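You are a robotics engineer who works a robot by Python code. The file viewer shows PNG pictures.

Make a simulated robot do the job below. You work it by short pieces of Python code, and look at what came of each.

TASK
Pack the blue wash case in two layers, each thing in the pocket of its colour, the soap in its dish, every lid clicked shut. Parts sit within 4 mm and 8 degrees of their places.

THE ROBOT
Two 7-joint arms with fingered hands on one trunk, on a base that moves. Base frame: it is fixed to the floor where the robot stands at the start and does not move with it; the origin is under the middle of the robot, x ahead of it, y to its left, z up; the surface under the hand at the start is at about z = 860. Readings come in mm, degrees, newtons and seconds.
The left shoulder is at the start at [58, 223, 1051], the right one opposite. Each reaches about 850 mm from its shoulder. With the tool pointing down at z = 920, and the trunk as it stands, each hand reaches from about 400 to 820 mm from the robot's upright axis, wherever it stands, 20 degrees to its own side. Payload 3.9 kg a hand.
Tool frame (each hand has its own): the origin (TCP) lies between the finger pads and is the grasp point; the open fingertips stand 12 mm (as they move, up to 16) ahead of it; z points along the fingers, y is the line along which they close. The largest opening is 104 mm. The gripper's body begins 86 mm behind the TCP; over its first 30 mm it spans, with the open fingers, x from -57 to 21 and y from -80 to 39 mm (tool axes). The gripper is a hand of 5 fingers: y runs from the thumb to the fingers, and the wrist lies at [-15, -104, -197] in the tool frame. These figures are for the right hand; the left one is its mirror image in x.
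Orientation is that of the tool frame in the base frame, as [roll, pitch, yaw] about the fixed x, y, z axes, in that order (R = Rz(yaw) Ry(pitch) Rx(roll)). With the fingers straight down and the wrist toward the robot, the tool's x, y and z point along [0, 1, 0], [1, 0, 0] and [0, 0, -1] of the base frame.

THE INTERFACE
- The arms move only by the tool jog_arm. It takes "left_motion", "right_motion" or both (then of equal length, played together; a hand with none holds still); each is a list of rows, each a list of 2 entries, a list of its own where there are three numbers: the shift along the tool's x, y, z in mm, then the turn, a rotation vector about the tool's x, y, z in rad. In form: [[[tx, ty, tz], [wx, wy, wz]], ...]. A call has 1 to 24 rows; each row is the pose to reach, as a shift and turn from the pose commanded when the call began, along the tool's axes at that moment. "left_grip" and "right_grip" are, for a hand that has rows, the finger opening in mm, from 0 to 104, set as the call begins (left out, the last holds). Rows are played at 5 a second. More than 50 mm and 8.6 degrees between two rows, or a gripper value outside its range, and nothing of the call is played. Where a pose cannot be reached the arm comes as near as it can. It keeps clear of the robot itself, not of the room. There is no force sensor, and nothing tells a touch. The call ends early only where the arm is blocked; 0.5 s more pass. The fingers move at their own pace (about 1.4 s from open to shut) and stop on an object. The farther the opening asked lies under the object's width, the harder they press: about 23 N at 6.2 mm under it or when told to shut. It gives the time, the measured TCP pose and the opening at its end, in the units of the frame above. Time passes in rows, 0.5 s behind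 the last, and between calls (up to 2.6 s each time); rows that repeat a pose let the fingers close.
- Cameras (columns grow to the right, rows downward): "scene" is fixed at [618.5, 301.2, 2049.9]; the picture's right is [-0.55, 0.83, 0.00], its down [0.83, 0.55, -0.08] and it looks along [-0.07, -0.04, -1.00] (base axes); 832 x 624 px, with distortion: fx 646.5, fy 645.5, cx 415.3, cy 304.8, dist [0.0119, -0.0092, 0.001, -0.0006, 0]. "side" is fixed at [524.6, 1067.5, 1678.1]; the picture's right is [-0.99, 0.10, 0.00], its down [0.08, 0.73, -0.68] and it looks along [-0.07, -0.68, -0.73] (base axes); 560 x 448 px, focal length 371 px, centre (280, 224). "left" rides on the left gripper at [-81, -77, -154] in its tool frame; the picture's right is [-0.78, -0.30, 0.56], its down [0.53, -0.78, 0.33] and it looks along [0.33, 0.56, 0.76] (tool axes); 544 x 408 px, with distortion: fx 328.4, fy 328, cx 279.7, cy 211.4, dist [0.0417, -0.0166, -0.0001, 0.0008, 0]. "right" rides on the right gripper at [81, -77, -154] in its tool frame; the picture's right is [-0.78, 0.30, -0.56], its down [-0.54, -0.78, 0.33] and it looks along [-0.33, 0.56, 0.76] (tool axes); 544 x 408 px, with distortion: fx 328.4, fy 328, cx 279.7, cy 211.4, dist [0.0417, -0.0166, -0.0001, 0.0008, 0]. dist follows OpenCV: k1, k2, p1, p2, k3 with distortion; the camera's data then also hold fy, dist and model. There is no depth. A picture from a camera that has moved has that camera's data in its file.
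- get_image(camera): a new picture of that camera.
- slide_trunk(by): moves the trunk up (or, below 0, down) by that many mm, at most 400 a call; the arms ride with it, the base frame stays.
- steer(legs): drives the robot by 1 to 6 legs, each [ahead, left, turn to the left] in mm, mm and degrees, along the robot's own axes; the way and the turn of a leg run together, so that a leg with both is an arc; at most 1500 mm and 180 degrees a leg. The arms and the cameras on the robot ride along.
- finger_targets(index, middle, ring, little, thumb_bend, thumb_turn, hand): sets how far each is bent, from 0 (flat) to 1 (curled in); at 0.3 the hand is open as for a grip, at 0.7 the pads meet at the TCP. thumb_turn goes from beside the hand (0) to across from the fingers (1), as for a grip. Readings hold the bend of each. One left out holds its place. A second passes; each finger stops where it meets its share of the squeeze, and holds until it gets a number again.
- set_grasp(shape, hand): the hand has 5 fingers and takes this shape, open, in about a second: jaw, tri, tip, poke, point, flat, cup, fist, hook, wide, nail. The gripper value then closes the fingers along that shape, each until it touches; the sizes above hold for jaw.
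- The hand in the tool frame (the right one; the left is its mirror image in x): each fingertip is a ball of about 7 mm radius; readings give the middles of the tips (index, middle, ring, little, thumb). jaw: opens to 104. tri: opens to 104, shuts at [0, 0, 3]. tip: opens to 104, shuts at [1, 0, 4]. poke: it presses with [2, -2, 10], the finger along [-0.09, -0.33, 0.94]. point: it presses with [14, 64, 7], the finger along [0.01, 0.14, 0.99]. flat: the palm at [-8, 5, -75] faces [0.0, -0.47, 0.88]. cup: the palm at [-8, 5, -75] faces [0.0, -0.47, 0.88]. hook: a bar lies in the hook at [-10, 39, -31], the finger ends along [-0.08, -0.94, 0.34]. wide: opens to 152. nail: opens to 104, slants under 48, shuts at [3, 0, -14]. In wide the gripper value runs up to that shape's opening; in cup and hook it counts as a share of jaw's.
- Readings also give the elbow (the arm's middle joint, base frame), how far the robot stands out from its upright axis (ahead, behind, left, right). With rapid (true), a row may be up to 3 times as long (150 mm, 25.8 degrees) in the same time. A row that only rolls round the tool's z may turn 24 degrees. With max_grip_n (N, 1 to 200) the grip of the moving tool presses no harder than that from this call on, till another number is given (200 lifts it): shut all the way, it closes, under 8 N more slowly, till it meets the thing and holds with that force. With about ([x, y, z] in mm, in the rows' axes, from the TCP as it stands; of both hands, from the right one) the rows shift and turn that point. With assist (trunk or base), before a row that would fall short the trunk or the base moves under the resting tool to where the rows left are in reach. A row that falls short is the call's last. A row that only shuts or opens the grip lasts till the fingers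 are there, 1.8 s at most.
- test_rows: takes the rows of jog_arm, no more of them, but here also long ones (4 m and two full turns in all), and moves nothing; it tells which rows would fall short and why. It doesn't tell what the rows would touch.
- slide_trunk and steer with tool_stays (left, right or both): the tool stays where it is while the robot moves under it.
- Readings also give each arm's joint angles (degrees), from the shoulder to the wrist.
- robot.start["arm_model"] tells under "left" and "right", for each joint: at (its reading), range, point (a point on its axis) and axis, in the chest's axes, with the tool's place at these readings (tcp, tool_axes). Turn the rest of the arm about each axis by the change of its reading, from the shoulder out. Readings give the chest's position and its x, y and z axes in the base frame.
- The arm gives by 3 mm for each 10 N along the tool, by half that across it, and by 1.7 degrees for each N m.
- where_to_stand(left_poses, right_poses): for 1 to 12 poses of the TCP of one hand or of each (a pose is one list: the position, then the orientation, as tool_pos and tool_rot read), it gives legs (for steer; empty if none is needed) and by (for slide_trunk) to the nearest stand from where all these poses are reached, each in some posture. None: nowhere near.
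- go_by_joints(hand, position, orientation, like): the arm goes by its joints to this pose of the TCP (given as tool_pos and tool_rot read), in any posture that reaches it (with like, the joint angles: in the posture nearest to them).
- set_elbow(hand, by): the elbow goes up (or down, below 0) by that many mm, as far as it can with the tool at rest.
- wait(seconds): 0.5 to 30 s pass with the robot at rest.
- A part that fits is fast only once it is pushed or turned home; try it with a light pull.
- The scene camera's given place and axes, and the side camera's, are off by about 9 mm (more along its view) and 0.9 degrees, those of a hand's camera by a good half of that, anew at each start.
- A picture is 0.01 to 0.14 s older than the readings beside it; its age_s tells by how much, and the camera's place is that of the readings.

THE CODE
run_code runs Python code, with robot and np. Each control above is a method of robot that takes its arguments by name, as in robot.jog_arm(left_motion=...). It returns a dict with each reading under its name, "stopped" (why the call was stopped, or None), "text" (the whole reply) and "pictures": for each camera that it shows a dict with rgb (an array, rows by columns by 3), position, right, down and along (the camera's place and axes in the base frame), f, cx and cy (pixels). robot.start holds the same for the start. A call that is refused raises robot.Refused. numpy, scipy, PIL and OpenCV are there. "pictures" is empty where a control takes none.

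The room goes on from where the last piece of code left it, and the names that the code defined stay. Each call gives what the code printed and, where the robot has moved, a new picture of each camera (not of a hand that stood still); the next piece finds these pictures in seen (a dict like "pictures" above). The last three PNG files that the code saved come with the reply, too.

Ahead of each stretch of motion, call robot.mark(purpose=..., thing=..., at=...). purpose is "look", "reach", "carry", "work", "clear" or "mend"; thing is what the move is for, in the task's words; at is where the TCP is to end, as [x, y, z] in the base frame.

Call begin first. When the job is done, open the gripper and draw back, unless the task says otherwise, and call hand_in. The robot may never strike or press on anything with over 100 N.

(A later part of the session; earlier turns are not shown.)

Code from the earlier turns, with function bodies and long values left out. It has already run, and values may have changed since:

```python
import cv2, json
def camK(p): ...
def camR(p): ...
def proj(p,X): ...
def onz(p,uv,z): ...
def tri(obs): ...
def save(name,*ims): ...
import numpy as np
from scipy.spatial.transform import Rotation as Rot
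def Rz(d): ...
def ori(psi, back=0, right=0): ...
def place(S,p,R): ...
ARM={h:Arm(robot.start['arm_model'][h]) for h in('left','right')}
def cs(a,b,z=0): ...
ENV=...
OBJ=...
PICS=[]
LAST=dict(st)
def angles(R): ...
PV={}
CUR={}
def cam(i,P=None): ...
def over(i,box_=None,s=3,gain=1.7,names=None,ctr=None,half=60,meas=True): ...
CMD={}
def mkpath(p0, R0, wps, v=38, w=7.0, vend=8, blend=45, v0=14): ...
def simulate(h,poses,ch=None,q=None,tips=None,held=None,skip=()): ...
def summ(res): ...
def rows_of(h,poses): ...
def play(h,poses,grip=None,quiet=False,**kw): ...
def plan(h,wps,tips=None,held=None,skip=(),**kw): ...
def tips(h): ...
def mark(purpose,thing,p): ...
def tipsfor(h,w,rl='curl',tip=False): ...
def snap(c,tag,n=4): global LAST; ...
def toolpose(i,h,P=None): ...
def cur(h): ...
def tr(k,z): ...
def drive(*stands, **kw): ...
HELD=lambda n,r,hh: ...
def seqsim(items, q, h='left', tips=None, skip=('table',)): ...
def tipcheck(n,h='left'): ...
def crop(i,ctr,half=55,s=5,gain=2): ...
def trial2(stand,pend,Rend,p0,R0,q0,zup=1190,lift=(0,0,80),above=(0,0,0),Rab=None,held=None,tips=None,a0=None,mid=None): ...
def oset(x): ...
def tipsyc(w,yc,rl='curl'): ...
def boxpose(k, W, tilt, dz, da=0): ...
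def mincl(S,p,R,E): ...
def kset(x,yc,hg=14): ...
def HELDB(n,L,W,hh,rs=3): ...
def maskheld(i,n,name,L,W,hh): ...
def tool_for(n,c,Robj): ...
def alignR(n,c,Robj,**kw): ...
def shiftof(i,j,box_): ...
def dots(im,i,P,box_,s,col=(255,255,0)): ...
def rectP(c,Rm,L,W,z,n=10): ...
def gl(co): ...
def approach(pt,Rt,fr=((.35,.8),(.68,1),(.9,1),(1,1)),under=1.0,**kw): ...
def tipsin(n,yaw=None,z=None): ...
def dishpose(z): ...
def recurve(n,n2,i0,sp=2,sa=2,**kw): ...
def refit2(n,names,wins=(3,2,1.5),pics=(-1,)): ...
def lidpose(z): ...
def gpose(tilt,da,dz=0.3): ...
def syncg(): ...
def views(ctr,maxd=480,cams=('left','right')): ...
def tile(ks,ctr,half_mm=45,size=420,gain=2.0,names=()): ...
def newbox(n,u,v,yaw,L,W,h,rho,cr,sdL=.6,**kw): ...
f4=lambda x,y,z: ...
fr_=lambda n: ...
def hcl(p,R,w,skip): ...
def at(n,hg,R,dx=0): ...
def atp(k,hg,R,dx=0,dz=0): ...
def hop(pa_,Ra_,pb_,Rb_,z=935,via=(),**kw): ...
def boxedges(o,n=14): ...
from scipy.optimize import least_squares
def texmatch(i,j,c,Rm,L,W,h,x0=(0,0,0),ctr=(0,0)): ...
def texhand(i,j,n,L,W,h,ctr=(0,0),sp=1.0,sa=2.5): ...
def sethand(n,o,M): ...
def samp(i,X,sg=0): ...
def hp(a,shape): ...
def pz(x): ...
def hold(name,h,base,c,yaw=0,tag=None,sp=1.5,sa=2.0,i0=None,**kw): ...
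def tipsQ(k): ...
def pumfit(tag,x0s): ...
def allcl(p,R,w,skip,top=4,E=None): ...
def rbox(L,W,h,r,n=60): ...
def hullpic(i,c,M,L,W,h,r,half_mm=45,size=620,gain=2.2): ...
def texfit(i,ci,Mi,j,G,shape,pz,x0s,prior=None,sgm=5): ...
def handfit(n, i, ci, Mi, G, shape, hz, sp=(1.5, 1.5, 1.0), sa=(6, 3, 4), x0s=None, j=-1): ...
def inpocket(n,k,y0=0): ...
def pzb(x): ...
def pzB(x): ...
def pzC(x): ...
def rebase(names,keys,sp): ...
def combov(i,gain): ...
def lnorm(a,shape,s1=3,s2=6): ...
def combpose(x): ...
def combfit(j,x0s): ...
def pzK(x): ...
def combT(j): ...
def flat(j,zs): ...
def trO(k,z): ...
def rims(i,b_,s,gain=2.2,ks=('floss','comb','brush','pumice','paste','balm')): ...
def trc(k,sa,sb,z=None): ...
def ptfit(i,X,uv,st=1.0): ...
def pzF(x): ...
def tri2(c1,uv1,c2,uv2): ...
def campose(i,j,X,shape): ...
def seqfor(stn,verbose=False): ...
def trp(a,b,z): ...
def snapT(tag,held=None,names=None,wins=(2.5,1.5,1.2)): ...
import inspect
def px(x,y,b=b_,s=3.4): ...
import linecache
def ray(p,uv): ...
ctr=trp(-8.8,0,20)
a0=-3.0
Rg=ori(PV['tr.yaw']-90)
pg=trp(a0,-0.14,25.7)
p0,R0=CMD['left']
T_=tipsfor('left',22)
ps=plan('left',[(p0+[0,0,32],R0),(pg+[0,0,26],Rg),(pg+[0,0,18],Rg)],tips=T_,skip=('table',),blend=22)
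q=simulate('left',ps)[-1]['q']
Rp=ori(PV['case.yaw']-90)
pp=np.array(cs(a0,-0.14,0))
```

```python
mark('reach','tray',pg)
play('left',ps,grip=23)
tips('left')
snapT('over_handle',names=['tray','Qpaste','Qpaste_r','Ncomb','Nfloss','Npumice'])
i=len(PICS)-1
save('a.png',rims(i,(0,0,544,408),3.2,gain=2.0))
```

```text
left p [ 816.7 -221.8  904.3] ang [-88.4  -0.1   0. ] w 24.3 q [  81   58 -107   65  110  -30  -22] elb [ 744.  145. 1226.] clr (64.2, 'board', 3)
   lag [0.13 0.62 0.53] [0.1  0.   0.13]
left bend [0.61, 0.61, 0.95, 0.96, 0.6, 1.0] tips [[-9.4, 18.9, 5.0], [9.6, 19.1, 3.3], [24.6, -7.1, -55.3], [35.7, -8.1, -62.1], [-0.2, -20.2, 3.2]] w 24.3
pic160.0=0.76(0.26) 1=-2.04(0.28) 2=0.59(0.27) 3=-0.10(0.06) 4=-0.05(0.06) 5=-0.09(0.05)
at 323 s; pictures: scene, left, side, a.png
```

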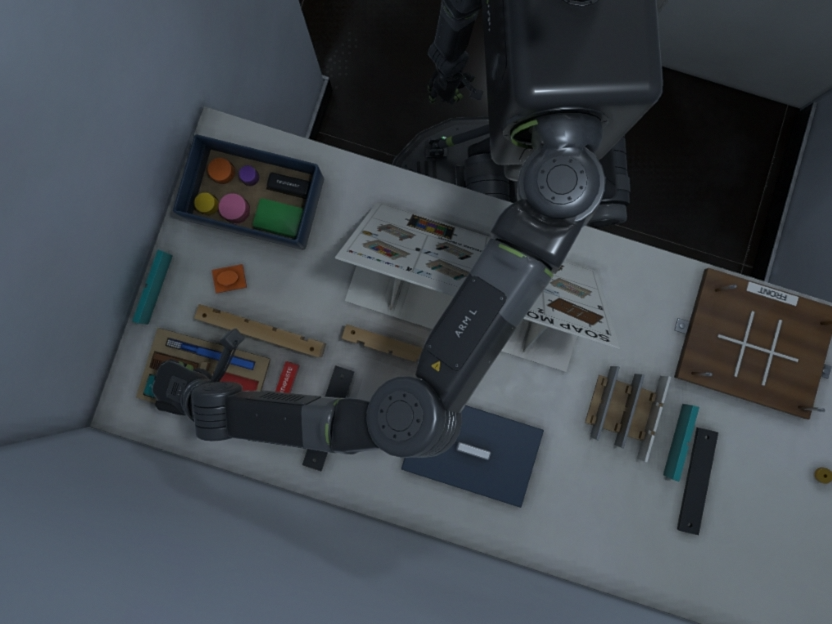

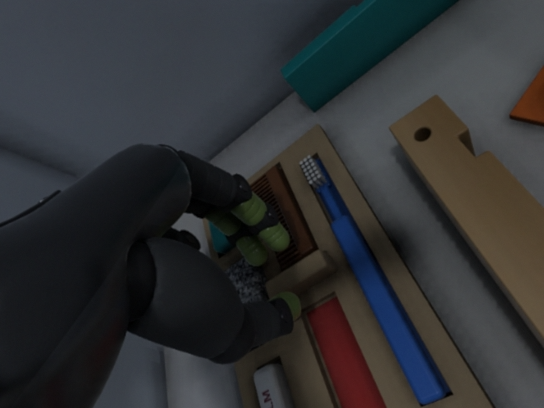

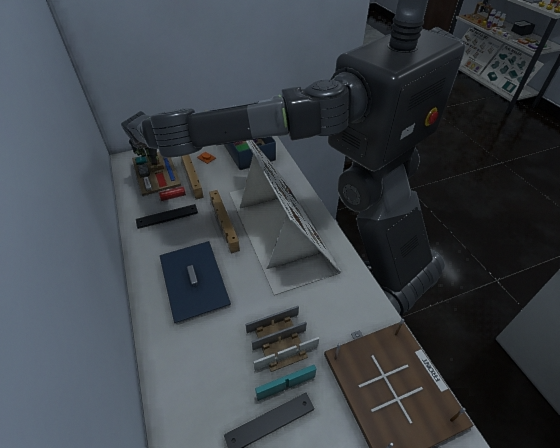

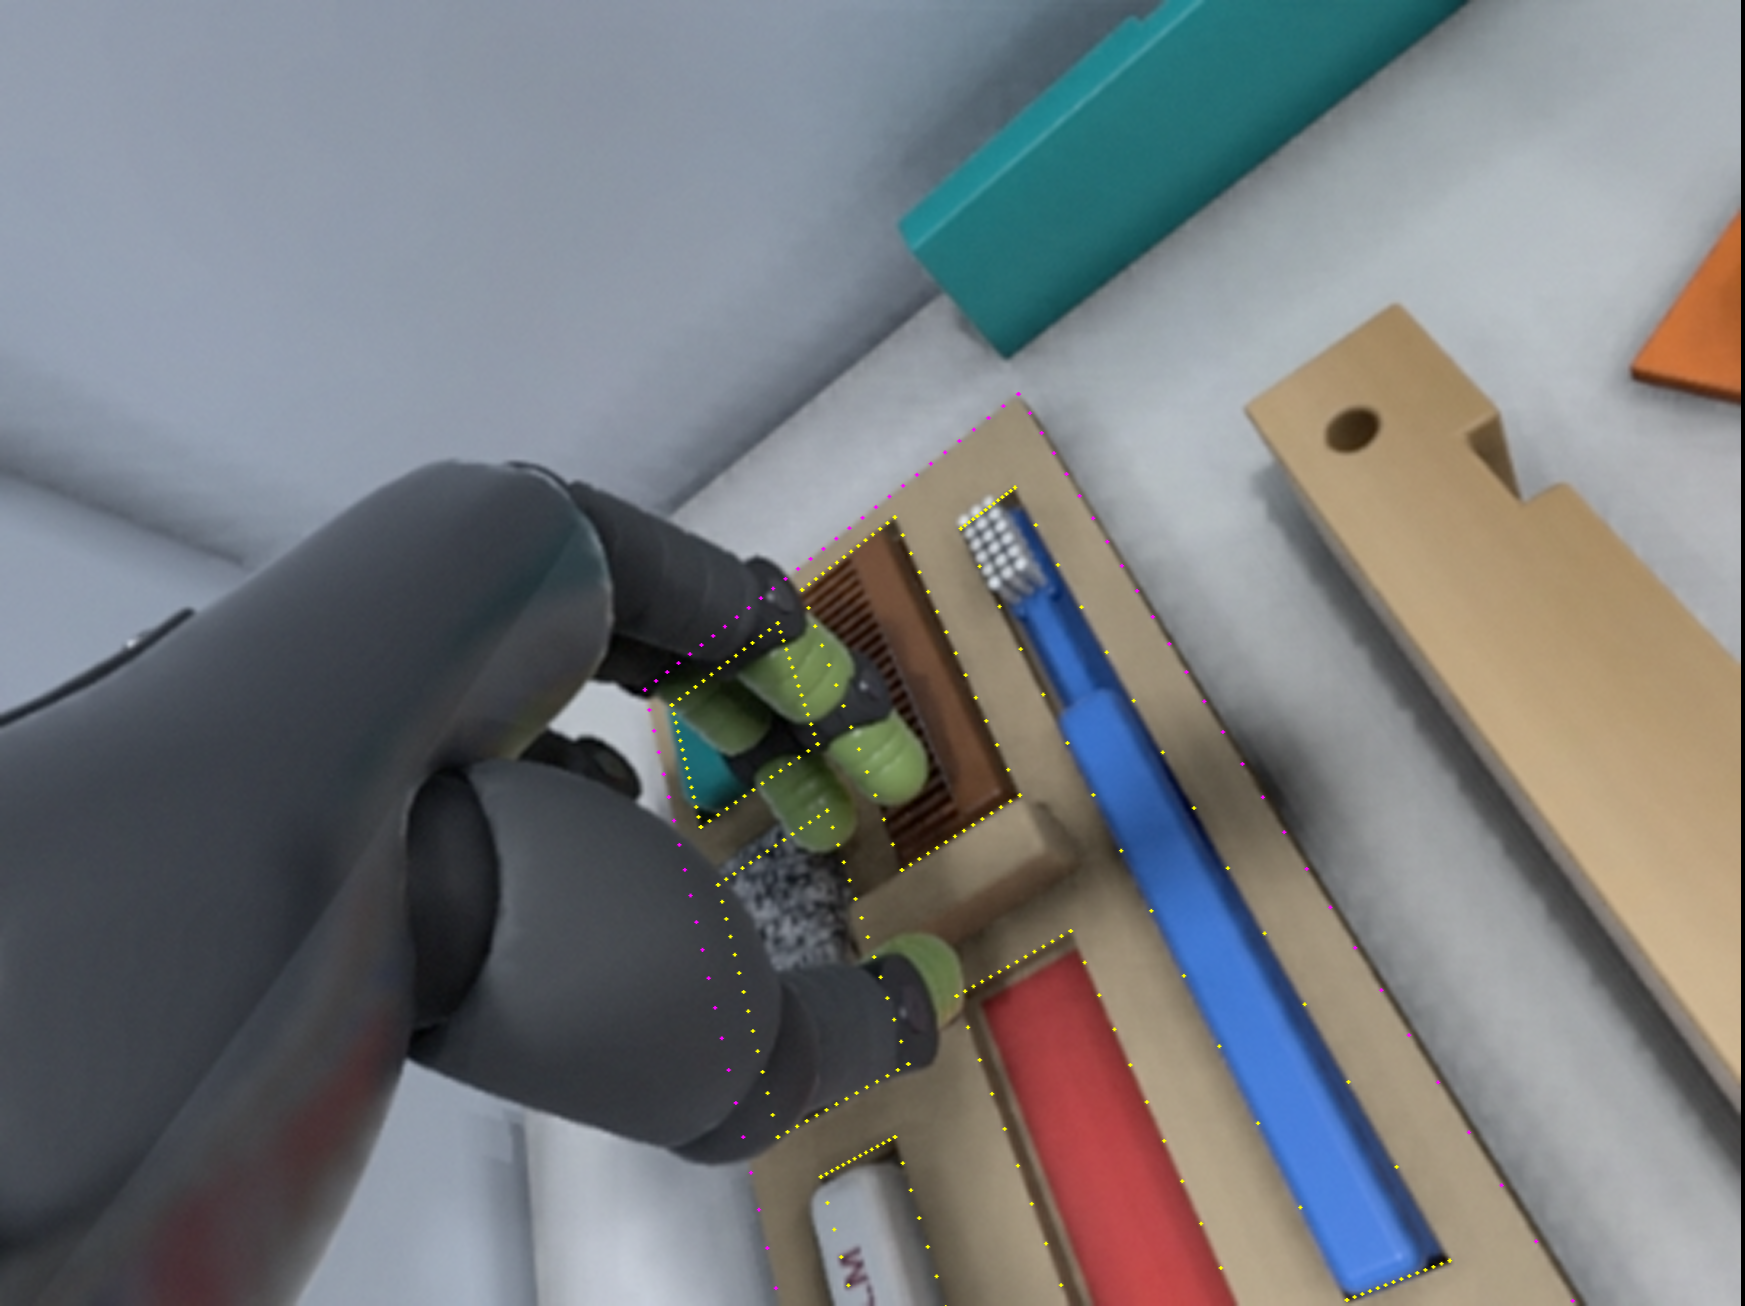

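```python
b2=(285,140,345,200)
b3=(395,150,475,215)
save('a.png',over(160,b2,12,gain=2,names=[]),over(159,b3,11,gain=2,names=[]))
pc,Rc=cur('left');print(Rz(-PV['tr.yaw'])@(pc-trp(0,0,0)),angles(Rc))
T=np.array(LAST['left_fingertips']);print([(Rz(-PV['tr.yaw'])@(pc+Rc@T[j]-trp(0,0,0))).round(1).tolist() for j in(0,1,4)])
bb=(230,220,370,330)
im=over(160,bb,8,gain=2.4,names=[]);im=dots(im,160,rectP(trp(PV['th.a'],PV['th.b'],0),Rz(PV['tr.yaw']),PV['th.L'],PV['th.W'],PV['th.h'],14),bb,8,(255,255,0));save('b.png',im)
```

```text
[-4.49 -0.08 44.93] [-88.61  -0.01   0.07]
[[-13.9, -19.0, 39.9], [5.1, -19.2, 41.6], [-4.7, 20.1, 41.7]]
at 323 s; pictures: a.png, b.png
```

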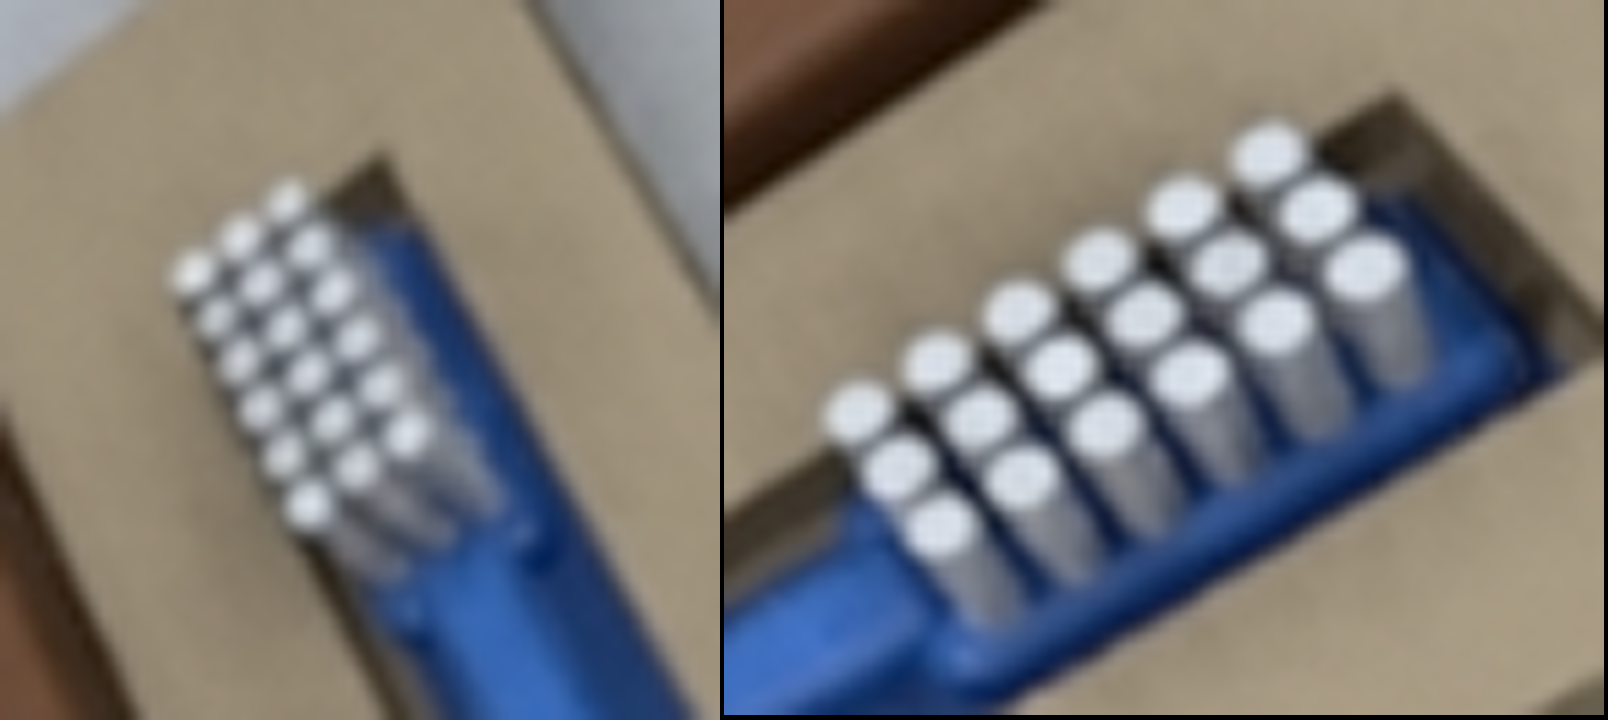

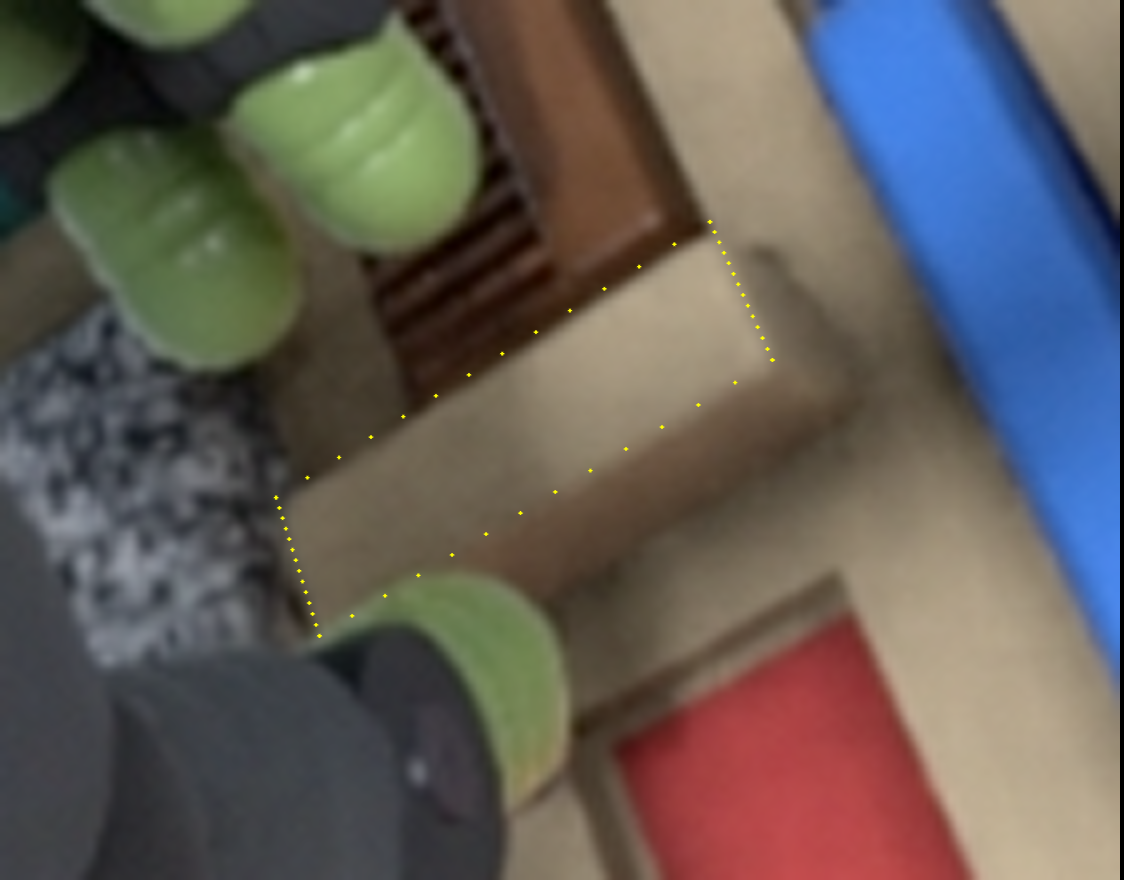

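```python
for u1,u2 in [((192,274),(1268-724,157)),((405,432),(940-724,525))]:
    X_,e_=tri([(cam(160),px(*u1,b=b2,s=12)),(cam(159),px(*u2,b=b3,s=11))]);print((Rz(-PV['tr.yaw'])@(X_-tr('brush',PV['T.z']))).round(1),np.round(e_,1))
a0=-2.5;pg=trp(a0,-0.14,26.0)
mark('reach','tray',pg)
approach(pg,Rg,under=0.3)
p,R=CMD['left']
play('left',[(p,R)],grip=0,max_grip_n=25)
tips('left')
snapT('tray_gripped',names=['tray','Qpaste','Qpaste_r','Ncomb'])
pc,Rc=cur('left');print(Rz(-PV['tr.yaw'])@(pc-trp(0,0,0)),angles(Rc))
T=np.array(LAST['left_fingertips']);print([(Rz(-PV['tr.yaw'])@(pc+Rc@T[j]-trp(0,0,0))).round(1).tolist() for j in(0,1,4)])
save('a.png',rims(len(PICS)-1,(150,60,544,408),3.2,gain=2.2))
```

```text
[  4.  -74.8  18.6] [0.2 0.4]
[ -2.8 -55.8  18.6] [0.  0.1]
d [  1.99  -0.   -19.23] [-0.01  0.07  0.09]
left p [ 819.7 -220.2  885.4] ang [-88.4  -0.    0. ] w 24.3 q [  79   56 -108   62  114  -28  -26] elb [ 745.  140. 1217.] clr (59.6, 'board', 3)
   lag [1.11 2.27 0.86] [ 0.01 -0.07  0.04]
left p [ 820.3 -220.5  884.4] ang [-88.4  -0.    0. ] w 7.1 q [  79   56 -108   62  114  -28  -25] elb [ 745.  140. 1217.] clr (59.4, 'board', 3)
   lag [ 1.73  1.89 -0.14] [ 0.01 -0.07  0.04]
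left bend [0.69, 0.68, 0.98, 1.0, 0.66, 1.0] tips [[-10.2, 8.3, 3.5], [6.6, 9.1, 3.3], [24.3, -7.7, -60.6], [35.7, -6.7, -67.1], [-1.1, -11.7, 2.3]] w 7.1
pic161.0=0.48(0.24) 1=-1.39(0.26) 2=0.55(0.27) 3=0.03(0.06) 4=0.05(0.07) 5=0.06(0.05)
[-1.01 -1.4  25.65] [-88.36  -0.02   0.12]
[[-11.2, -9.7, 22.1], [5.6, -10.5, 22.4], [-2.1, 10.3, 23.4]]
at 325 s; pictures: scene, left, side, a.png
```

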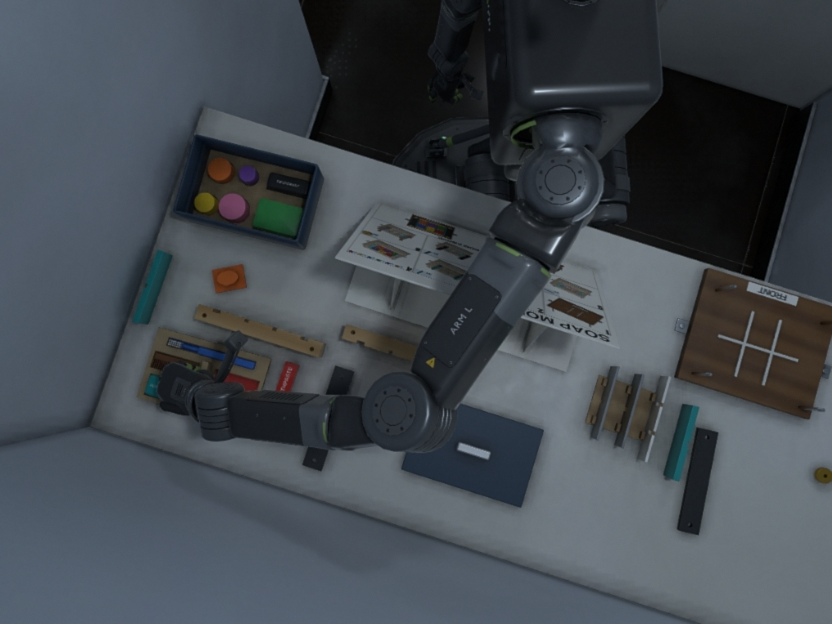

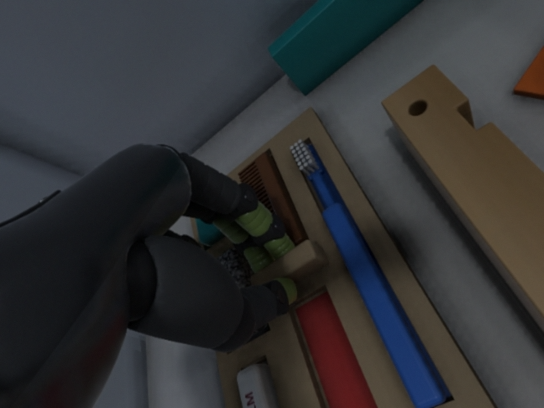

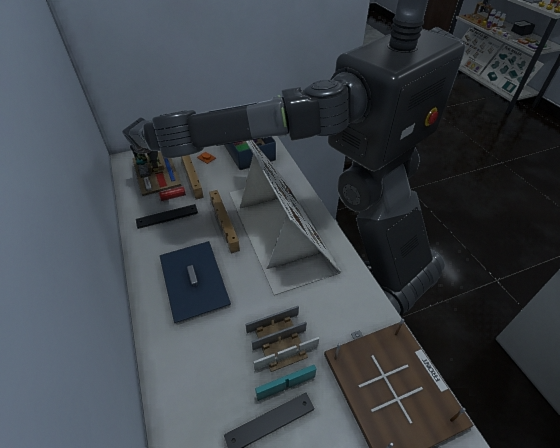

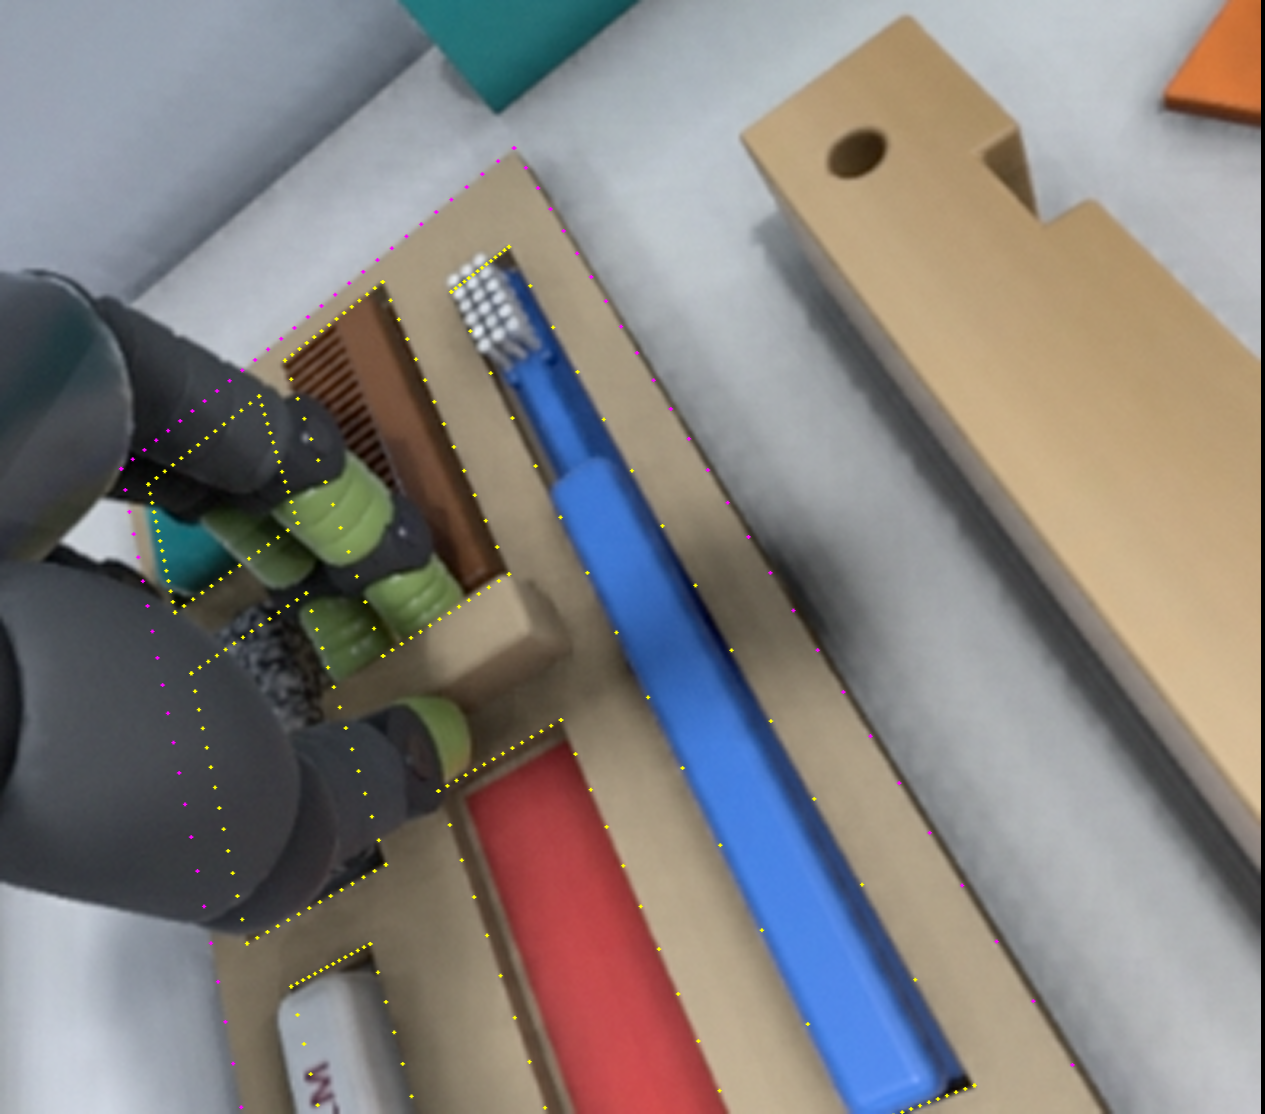

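```python
for k in ['tray','Qpaste','Qpaste_r','Qbrush','Qbrush_r','Ncomb','case']:print(k,CUR[k])
print([k for k in CUR if k.startswith('c') or k.startswith('ci')])
i_g=len(PICS)-1;cg=trp(0,0,0);Mg=Rz(PV['tr.yaw']);pcg,Rcg=cur('left')
o_tr,M_tr=Rcg.T@(cg-pcg),Rcg.T@Mg
mark('carry','tray',pp)
p,R=CMD['left']
play('left',[(p+[0,0,z_],R) for z_ in (4,12,26,44,60,68)])
tips('left')
snap('left','tray_lifted')
def heldrims(i,o,M,b_,s,gain=2.2):
    pc,Rc=toolpose(i,'left');c=pc+Rc@o;Mw=Rc@M;im=over(i,b_,s,gain=gain,names=[])
    for k in ('floss','comb','brush','pumice','paste','balm'):im=dots(im,i,rectP(np.array([PV[f'Q{k}.a'],PV[f'Q{k}.b'],0.]),np.eye(3),PV[f'Q{k}.L'],PV[f'Q{k}.W'],PV['tr.h'],14)@Mw.T+c,b_,s,(255,255,0))
    return dots(im,i,rectP(np.zeros(3),np.eye(3),PV['tr.L'],PV['tr.W'],PV['tr.h'],30)@Mw.T+c,b_,s,(255,0,255))
save('a.png',heldrims(len(PICS)-1,o_tr,M_tr,(150,60,544,408),3.2))
```

```text
tray {'fr': ('pl', 'tr.u', 'tr.v', 'tr.yaw'), 'u': 0, 'v': 0, 'L': 'tr.L', 'W': 'tr.W', 'z0': 'T.z', 'z1': ('T.z', 'tr.h'), 'mode': 'topfar', 'own': ('tray',), 'cr': 2, 'lw': 0.3}
Qpaste {'fr': ('pl', 'tr.u', 'tr.v', 'tr.yaw'), 'u': 'Qpaste.a', 'v': 'Qpaste.b', 'L': 'Qpaste.L', 'W': 'Qpaste.W', 'z1': ('T.z', 'tr.h'), 'mode': 'topnear', 'own': ('tray',), 'lw': 0.4, 'sig': 0.4}
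Qpaste_r {'fr': ('pl', 'tr.u', 'tr.v', 'tr.yaw'), 'u': 'Qpaste.a', 'v': 'Qpaste.b', 'L': 'Qpaste.L', 'W': 'Qpaste.W', 'z1': ('T.z', 'tr.h'), 'mode': 'topfar', 'own': ('tray',), 'lw': 1, 'sig': 0.4, 'cams': ('left', 'right'), 'pol': (-1, -1, -1)}
Qbrush {'fr': ('pl', 'tr.u', 'tr.v', 'tr.yaw'), 'u': 'Qbrush.a', 'v': 'Qbrush.b', 'L': 'Qbrush.L', 'W': 'Qbrush.W', 'z1': ('T.z', 'tr.h'), 'mode': 'topnear', 'own': ('tray',), 'lw': 0.4, 'sig': 0.4}
Qbrush_r {'fr': ('pl', 'tr.u', 'tr.v', 'tr.yaw'), 'u': 'Qbrush.a', 'v': 'Qbrush.b', 'L': 'Qbrush.L', 'W': 'Qbrush.W', 'z1': ('T.z', 'tr.h'), 'mode': 'topfar', 'own': ('tray',), 'lw': 1, 'sig': 0.4, 'cams': ('left', 'right'), 'pol': (-1, -1, -1)}
Ncomb {'fr': ('pl', 'tr.u', 'tr.v', 'tr.yaw'), 'u': 'Qcomb.a', 'v': 'Qcomb.b', 'L': 'Qcomb.L', 'W': 'Qcomb.W', 'z1': ('T.z', 'tr.h'), 'mode': 'topnear', 'own': ('tray', 'combT'), 'lw': 1, 'sig': 0.4, 't': (157, 1000000000.0), 'pol': (-1, -1, -1)}
case {'fr': ('pl', 'case.u', 'case.v', 'case.yaw'), 'u': 0, 'v': 0, 'L': 'case.L', 'W': 'case.W', 'z0': 'T.z', 'z1': ('T.z', 'case.h'), 'rho': 0.8, 'cr': 4, 'own': ('case_far', 'case_near', 'case_left', 'case_right', 'case_ledgeR', 'case_ledgeL'), 'lw': 1}
['clid', 'case', 'comb', 'combH']
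left p [ 817.  -221.5  952.2] ang [-88.4  -0.    0. ] w 6.4 q [  88   60 -108   69  107  -35  -18] elb [ 749.  158. 1248.] clr (76.7, 'board', 3)
   lag [-1.56  0.96 -0.34] [ 0.01 -0.07  0.04]
left bend [0.69, 0.68, 1.0, 1.0, 0.66, 1.0] tips [[-9.3, 9.1, 3.2], [5.2, 8.6, 4.0], [24.9, -3.8, -65.3], [36.5, -6.8, -70.1], [-1.1, -11.7, 2.3]] w 6.4
at 327 s; pictures: scene, left, side, a.png
```

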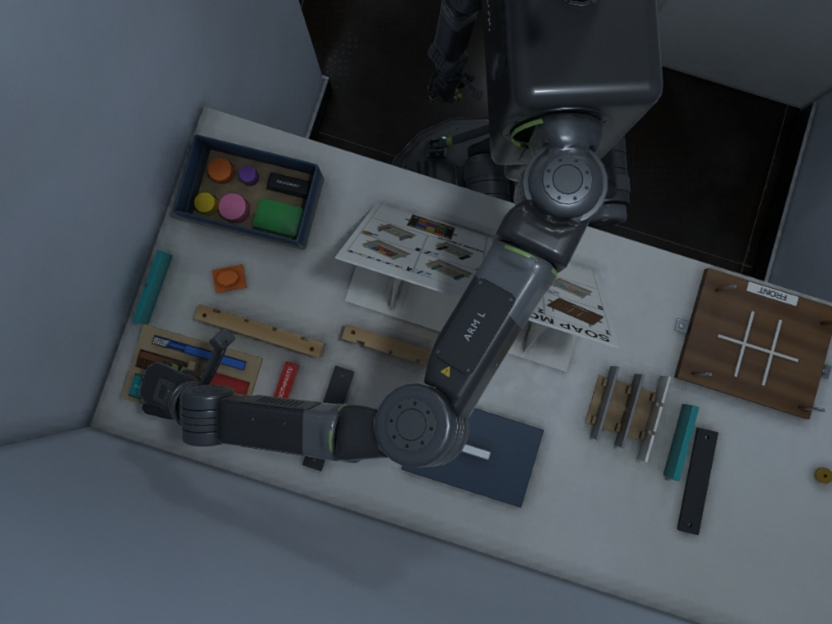

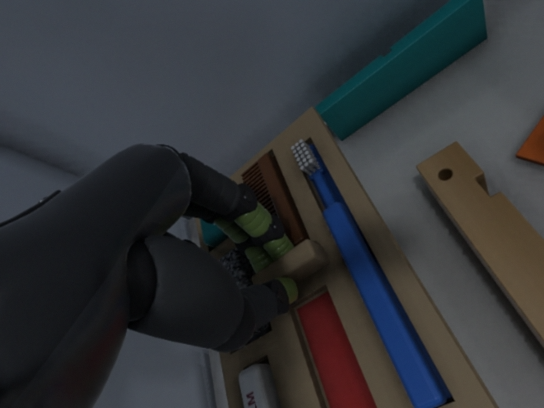

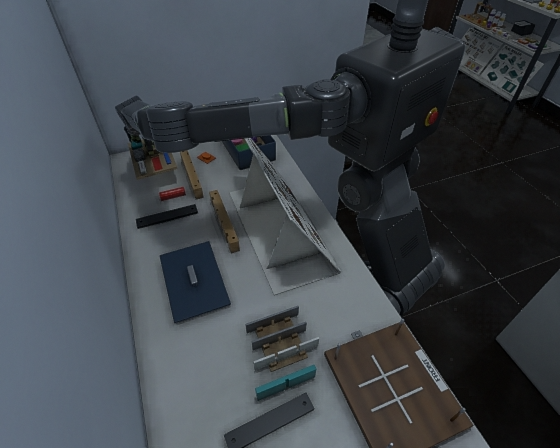

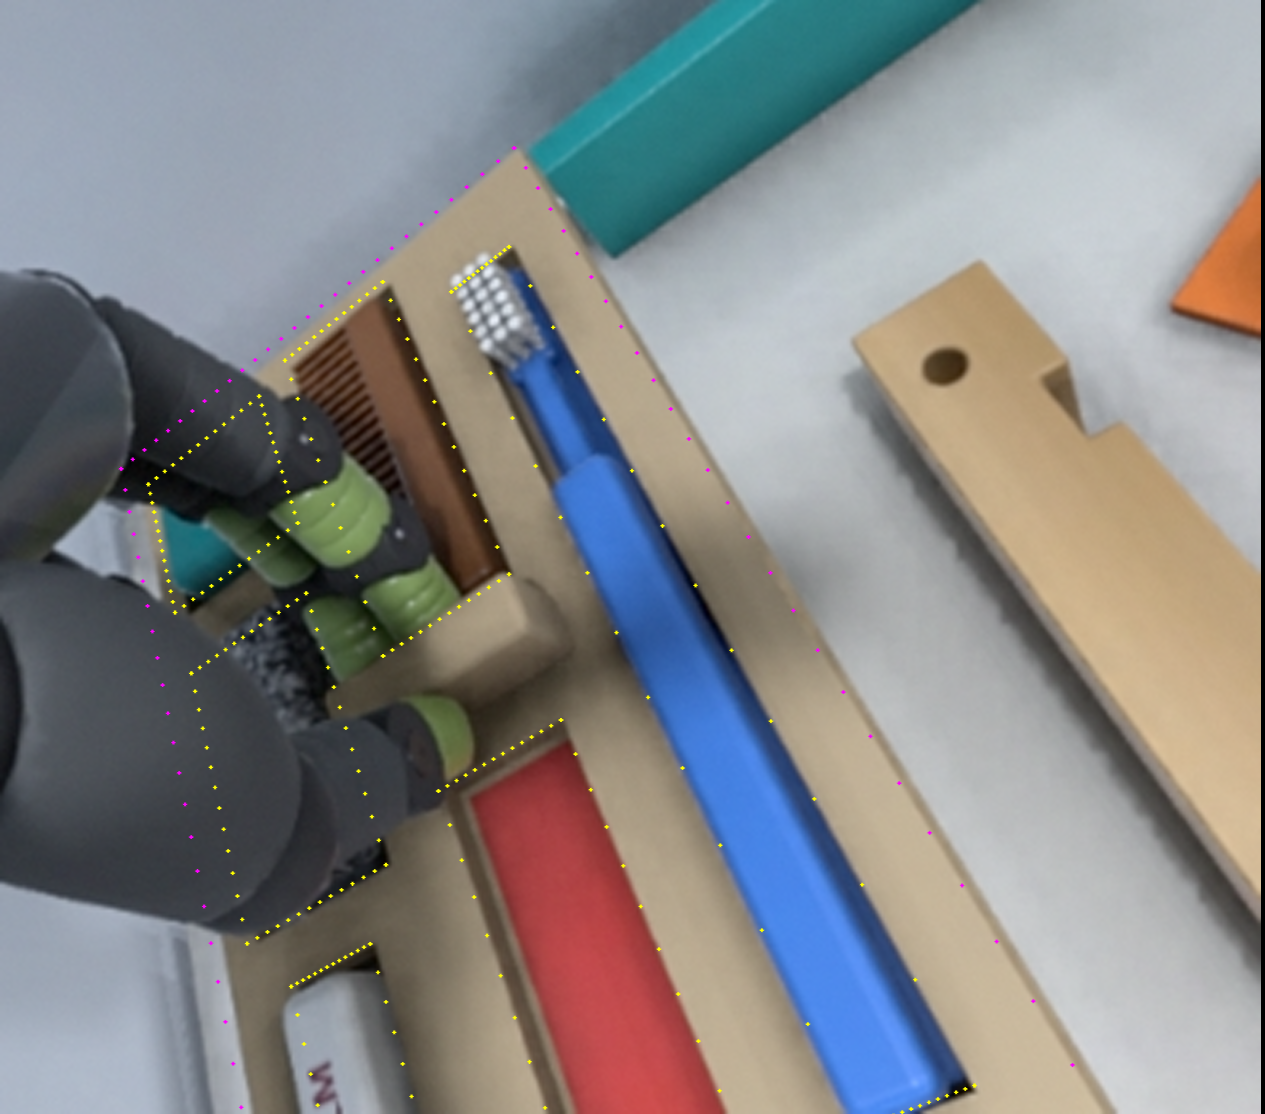

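```python
from scipy.ndimage import map_coordinates,gaussian_filter
def _lg(i):
    a=np.log(cam(i)['rgb'].astype(float)+6);return [gaussian_filter(a[...,k],.7) for k in range(3)]
def patchmatch(i,j,uv,uv0=None,r=6,rng=5):
    A=_lg(i) if not isinstance(i,list) else i;B=_lg(j) if not isinstance(j,list) else j
    yy,xx=np.mgrid[-r:r+1,-r:r+1];xx=xx.ravel();yy=yy.ravel();w=np.exp(-(xx**2+yy**2)/(2*(r*.6)**2))**.5
    Bs=np.c_[np.ones(len(xx)),xx,yy]*w[:,None];Pj=np.eye(len(xx))-Bs@np.linalg.pinv(Bs)
    def P(I,q):
        a=np.concatenate([Pj@(w*map_coordinates(c,[q[1]+yy,q[0]+xx],order=1,mode='nearest')) for c in I]);return a/np.linalg.norm(a)
    a=P(A,uv);uv0=np.array(uv if uv0 is None else uv0,float)
    best=max(((a@P(B,uv0+[dx,dy]),dx,dy) for dx in range(-rng,rng+1) for dy in range(-rng,rng+1)))
    r_=least_squares(lambda q:P(B,q)-a,uv0+best[1:],diff_step=None,jac=lambda q:np.c_[(P(B,q+[.5,0])-P(B,q-[.5,0])),(P(B,q+[0,.5])-P(B,q-[0,.5]))])
    H=r_.jac.T@r_.jac;cc=1-r_.cost;return r_.x,H/np.linalg.eigvalsh(H)[-1],cc
def P161(x,y):return px(x,y,b=(150,60),s=3.2)
FT=[((482,275),18.6),((500,335),18.6),((512,250),9),((384,285),9),((345,330),12.7),((305,365),12.7),((598,462),15),((558,487),15),((562,722),9.67),((568,745),3.7),((466,795),3.7),((372,946),9.67),((290,1000),17),((322,1085),19.4),((968,1086),9),((930,1090),15),((180,592),14),((640,700),12),((740,920),12),((690,590),9.67),((840,850),9.67),((650,930),6),((550,1040),6),((440,430),9.67),((540,450),9.67),((395,1020),12),((290,680),20.7),((515,580),27),((465,700),27.5)]
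FT=FT[:-1]
XT=np.array([Mg.T@(onz(cam(i_g),P161(*q_),PV['T.z']+z_)[0]-cg) for q_,z_ in FT]);UT=np.array([P161(*q_) for q_,z_ in FT])
def trackheld(j,iref,XT,UT,o0,M0,gp,o_start=None,M_start=None,sg=.6,show_=True,rng=4):
    pc,Rc=toolpose(j,'left');c_=cam(j);A=_lg(iref);B=_lg(j);os_=o0 if o_start is None else o_start;Ms=M0 if M_start is None else M_start
    U0=proj(c_,(XT@Ms.T+os_)@Rc.T+pc);ms=[patchmatch(A,B,u_,u0,rng=rng) for u_,u0 in zip(UT,U0)]
    Wt=[np.linalg.cholesky(m[1]+1e-4*np.eye(2)).T*(1 if m[2]>.9 else .3 if m[2]>.8 else 0) for m in ms];U=np.array([m[0] for m in ms])
    g0=M0@gp+o0
    def pz(x):
        M=M0@Rot.from_rotvec(np.radians(x[3:])).as_matrix();return g0+M0@x[:3]-M@gp,M
    def f(x):
        o,M=pz(x);d=proj(c_,(XT@M.T+o)@Rc.T+pc)-U;return np.r_[np.concatenate([W_@e for W_,e in zip(Wt,d)])/.25,x[:3]/sg]
    r=least_squares(f,np.zeros(6),loss='soft_l1');sd=np.sqrt(np.diag(np.linalg.inv(r.jac.T@r.jac)))
    if show_:print('shift',r.x[:3].round(2),'rot',r.x[3:].round(2),'sd',sd.round(2),'res px',(.25*np.linalg.norm(r.fun[:-3].reshape(-1,2),axis=1)).round(1),'cc',np.round([m[2] for m in ms],2))
    return pz(r.x)
np.set_printoptions(precision=2)
gpT=np.array([-2,0,22.5])
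o_t,M_t=trackheld(162,i_g,XT,UT,o_tr,M_tr,gpT)
save('a.png',heldrims(162,o_t,M_t,(150,60,544,408),3.2))
```

```text
shift [-0.33  0.05 -0.16] rot [ 1.37  2.   -0.07] sd [0.06 0.06 0.14 0.12 0.16 0.05] res px [0.1 0.1 0.  0.1 0.2 0.  0.4 0.4 0.1 0.5 0.1 0.2 0.2 0.  0.2 0.6 0.1 1.4 0.2 0.1 0.1 0.3 0.4 0.2 0.1 0.5 0.1 0.6] cc [0.96 0.95 1.   0.99 0.99 0.93 0.98 0.99 0.99 0.99 0.87 0.99 0.94 0.99 1.   0.98 0.89 0.99 0.99 0.99 0.99 1.   0.99 0.99 0.99 0.94 0.97 0.97]
at 327 s; pictures: a.png
```

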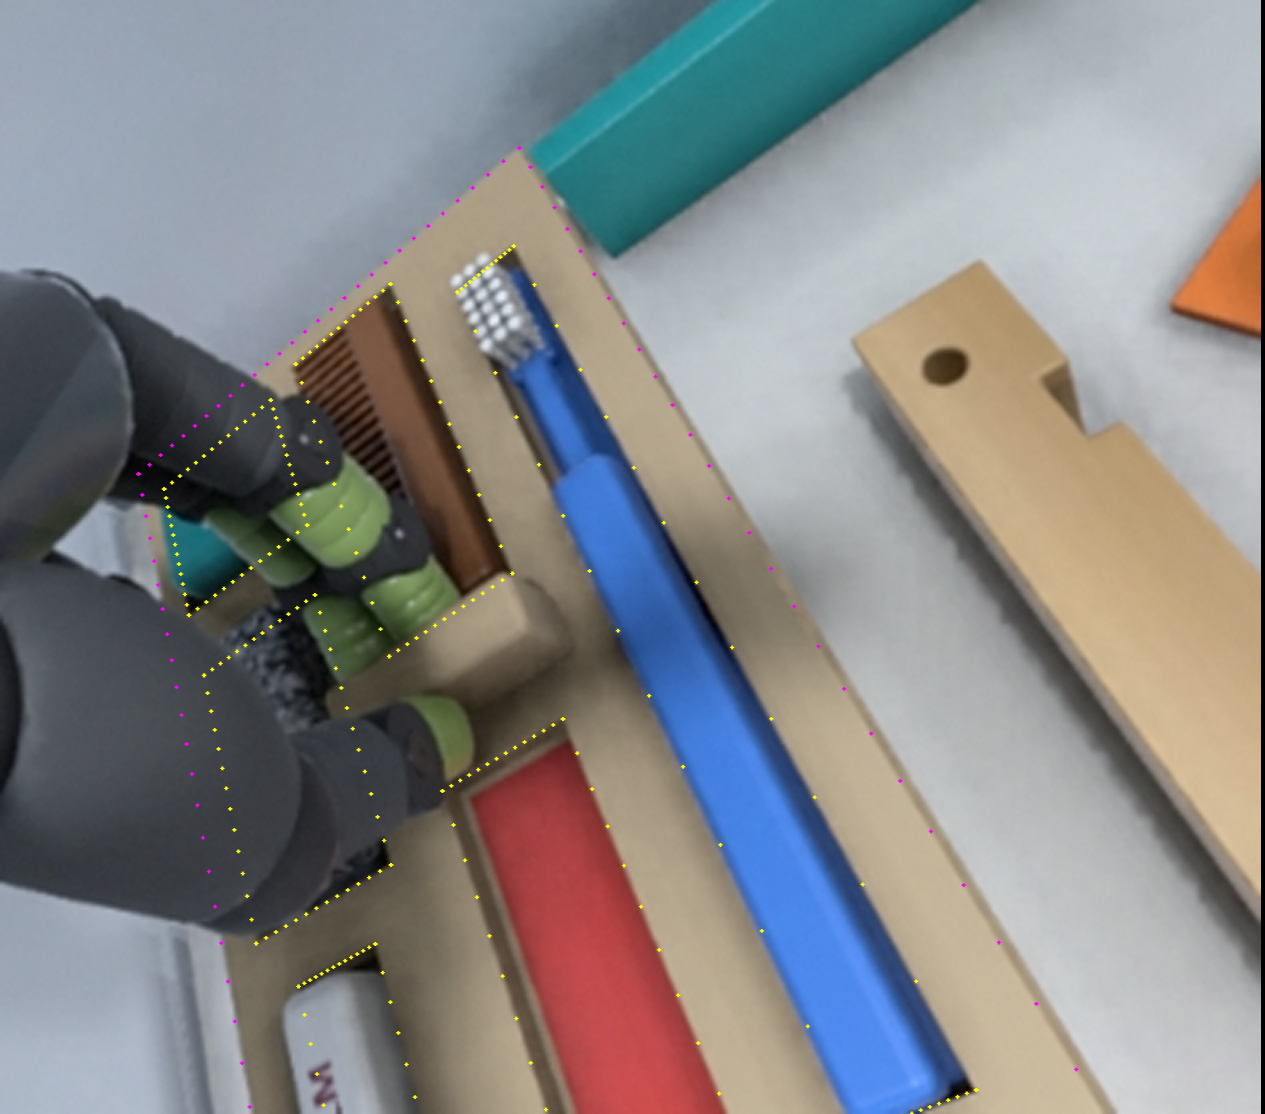

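```python
for k in ['tray','trayh','pumiceT','balmT','combT','flossT','brushT']:
    if k in OBJ: globals().setdefault('TRAYOBJ',{})[k]=OBJ.pop(k)
EE={**ENV,**OBJ}
def trayS(o,M):
    P=[[x,y,3,3] for x in np.linspace(-61.3,61.3,7) for y in np.linspace(-101.3,101.3,9)];return place(np.array(P),o,M)
def tool_tray(a,b,z,o=None,M=None):
    o=o_t if o is None else o;M=M_t if M is None else M
    Rw=Rz(PV['case.yaw']);c=np.array([PV['case.u'],PV['case.v'],PV['T.z']+z])+Rw@[a,b,0];R=Rw@M.T;return c-R@o,R
p1,R1=tool_tray(35,0,79+27);print(p1,angles(R1))
p0,R0=CMD['left']
ps=plan('left',[(np.r_[p0[:2]+[-25,0],p1[2]+4],R0),(p1+[60,0,4],R1),(p1,R1)],held=trayS(o_t,M_t),blend=30,v=36,v0=10,vend=6)
res=simulate('left',ps,held=trayS(o_t,M_t));print([(r['arm'][0],r['held'][0]) for r in res])
print(robot.test_rows(left_motion=rows_of('left',ps))['text'][:400])
print(ENV['board'],ENV['tealR'])
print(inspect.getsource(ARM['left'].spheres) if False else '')
s_=open('kin.py').read();print(s_[s_.find('def spheres'):][:1200])
```

```text
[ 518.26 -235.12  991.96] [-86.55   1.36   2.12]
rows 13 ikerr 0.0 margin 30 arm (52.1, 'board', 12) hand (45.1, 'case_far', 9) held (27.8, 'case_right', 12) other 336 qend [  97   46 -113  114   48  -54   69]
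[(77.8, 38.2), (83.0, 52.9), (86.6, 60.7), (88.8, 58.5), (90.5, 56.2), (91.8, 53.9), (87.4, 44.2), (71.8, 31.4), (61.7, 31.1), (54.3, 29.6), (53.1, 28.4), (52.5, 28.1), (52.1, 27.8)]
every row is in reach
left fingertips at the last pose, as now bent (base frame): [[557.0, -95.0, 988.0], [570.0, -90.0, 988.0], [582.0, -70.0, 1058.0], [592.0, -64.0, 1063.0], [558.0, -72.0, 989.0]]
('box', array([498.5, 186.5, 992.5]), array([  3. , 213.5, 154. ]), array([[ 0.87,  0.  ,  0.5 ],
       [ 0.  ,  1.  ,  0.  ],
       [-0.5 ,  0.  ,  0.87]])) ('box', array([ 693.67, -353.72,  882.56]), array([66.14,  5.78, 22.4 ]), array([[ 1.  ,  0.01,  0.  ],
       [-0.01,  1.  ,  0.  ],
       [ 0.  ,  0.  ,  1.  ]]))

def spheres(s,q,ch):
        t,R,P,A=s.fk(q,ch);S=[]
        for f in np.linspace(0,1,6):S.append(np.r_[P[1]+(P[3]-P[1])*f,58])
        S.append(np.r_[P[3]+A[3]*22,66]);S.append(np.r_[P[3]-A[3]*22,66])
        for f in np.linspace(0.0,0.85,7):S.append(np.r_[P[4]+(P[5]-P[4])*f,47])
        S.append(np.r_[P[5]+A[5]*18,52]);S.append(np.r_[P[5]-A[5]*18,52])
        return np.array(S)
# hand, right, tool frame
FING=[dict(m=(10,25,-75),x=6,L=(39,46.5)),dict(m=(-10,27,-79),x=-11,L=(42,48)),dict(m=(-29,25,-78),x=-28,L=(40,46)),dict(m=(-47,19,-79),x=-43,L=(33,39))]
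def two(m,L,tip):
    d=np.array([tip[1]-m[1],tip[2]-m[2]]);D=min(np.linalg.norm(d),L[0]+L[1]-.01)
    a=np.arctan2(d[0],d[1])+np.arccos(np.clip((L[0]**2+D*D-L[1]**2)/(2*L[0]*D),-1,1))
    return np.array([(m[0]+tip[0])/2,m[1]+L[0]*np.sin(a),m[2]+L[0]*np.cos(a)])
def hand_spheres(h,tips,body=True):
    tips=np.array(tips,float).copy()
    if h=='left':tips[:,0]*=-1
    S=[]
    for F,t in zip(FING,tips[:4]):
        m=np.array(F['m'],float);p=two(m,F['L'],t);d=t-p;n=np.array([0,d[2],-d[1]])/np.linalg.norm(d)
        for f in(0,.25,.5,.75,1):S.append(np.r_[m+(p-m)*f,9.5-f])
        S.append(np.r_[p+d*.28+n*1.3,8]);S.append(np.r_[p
at 327 s; pictures: scene, side
```

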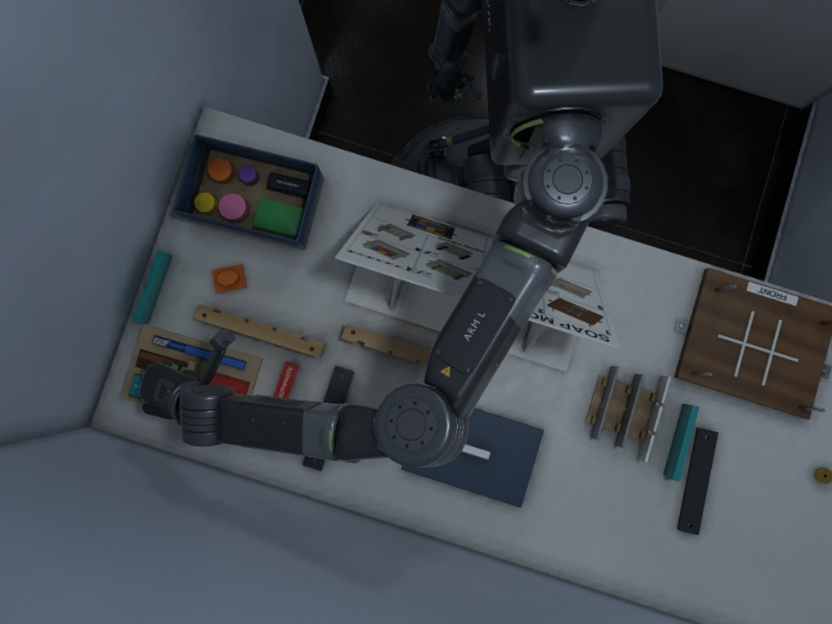

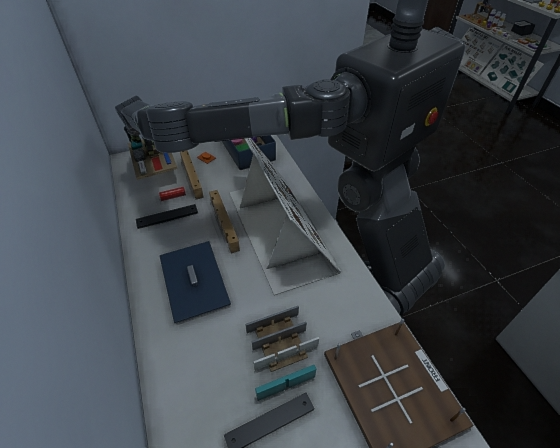

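```python
mark('carry','tray',pp)
play('left',ps)
tips('left')
snap('left','tray_near_case');i=len(PICS)-1
o_t,M_t=trackheld(i,i_g,XT,UT,o_tr,M_tr,gpT,o_t,M_t)
def caserims(im,i,b_,s):
    c=[PV['case.u'],PV['case.v'],PV['T.z']];R=Rz(PV['case.yaw'])
    im=dots(im,i,rectP(c,R,PV['case.L'],PV['case.W'],PV['case.h'],40),b_,s,(0,255,255))
    return dots(im,i,rectP(c,R,132.6,213,PV['case.h'],40),b_,s,(255,128,0))
save('a.png',caserims(heldrims(i,o_t,M_t,(150,0,544,408),3.2,gain=2.6),i,(150,0),3.2))
```

```text
left p [ 516.4 -235.7  992.4] ang [-86.5   1.5   2.3] w 6.9 q [  97   46 -113  114   48  -54   70] elb [ 718.   80. 1285.] clr (52.2, 'board', 29)
   lag [-1.82 -0.56  0.44] [-0.13 -0.19  0.05]
left bend [0.67, 0.7, 1.0, 1.0, 0.66, 1.0] tips [[-9.0, 11.0, 4.9], [14.1, 6.9, 3.1], [24.9, -3.8, -65.3], [36.5, -6.8, -70.1], [-1.9, -12.3, 2.3]] w 6.9
shift [-0.42  0.26 -0.26] rot [3.4  1.9  7.65] sd [0.46 0.53 0.61 3.49 1.36 1.11] res px [0.  0.  0.  0.  0.  0.  0.  0.8 0.4 0.4 0.2 0.  0.  0.  0.  0.  0.  0.4 0.  0.3 0.  0.  0.  0.  0.  2.5 0.  0. ] cc [0.78 0.24 0.32 0.49 0.62 0.62 0.64 0.89 0.91 0.92 0.82 0.3  0.62 0.75 0.03 0.28 0.39 0.94 0.11 0.9  0.18 0.55 0.74 0.65 0.62 0.81 0.35 0.76]
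at 330 s; pictures: scene, left, side, a.png
```

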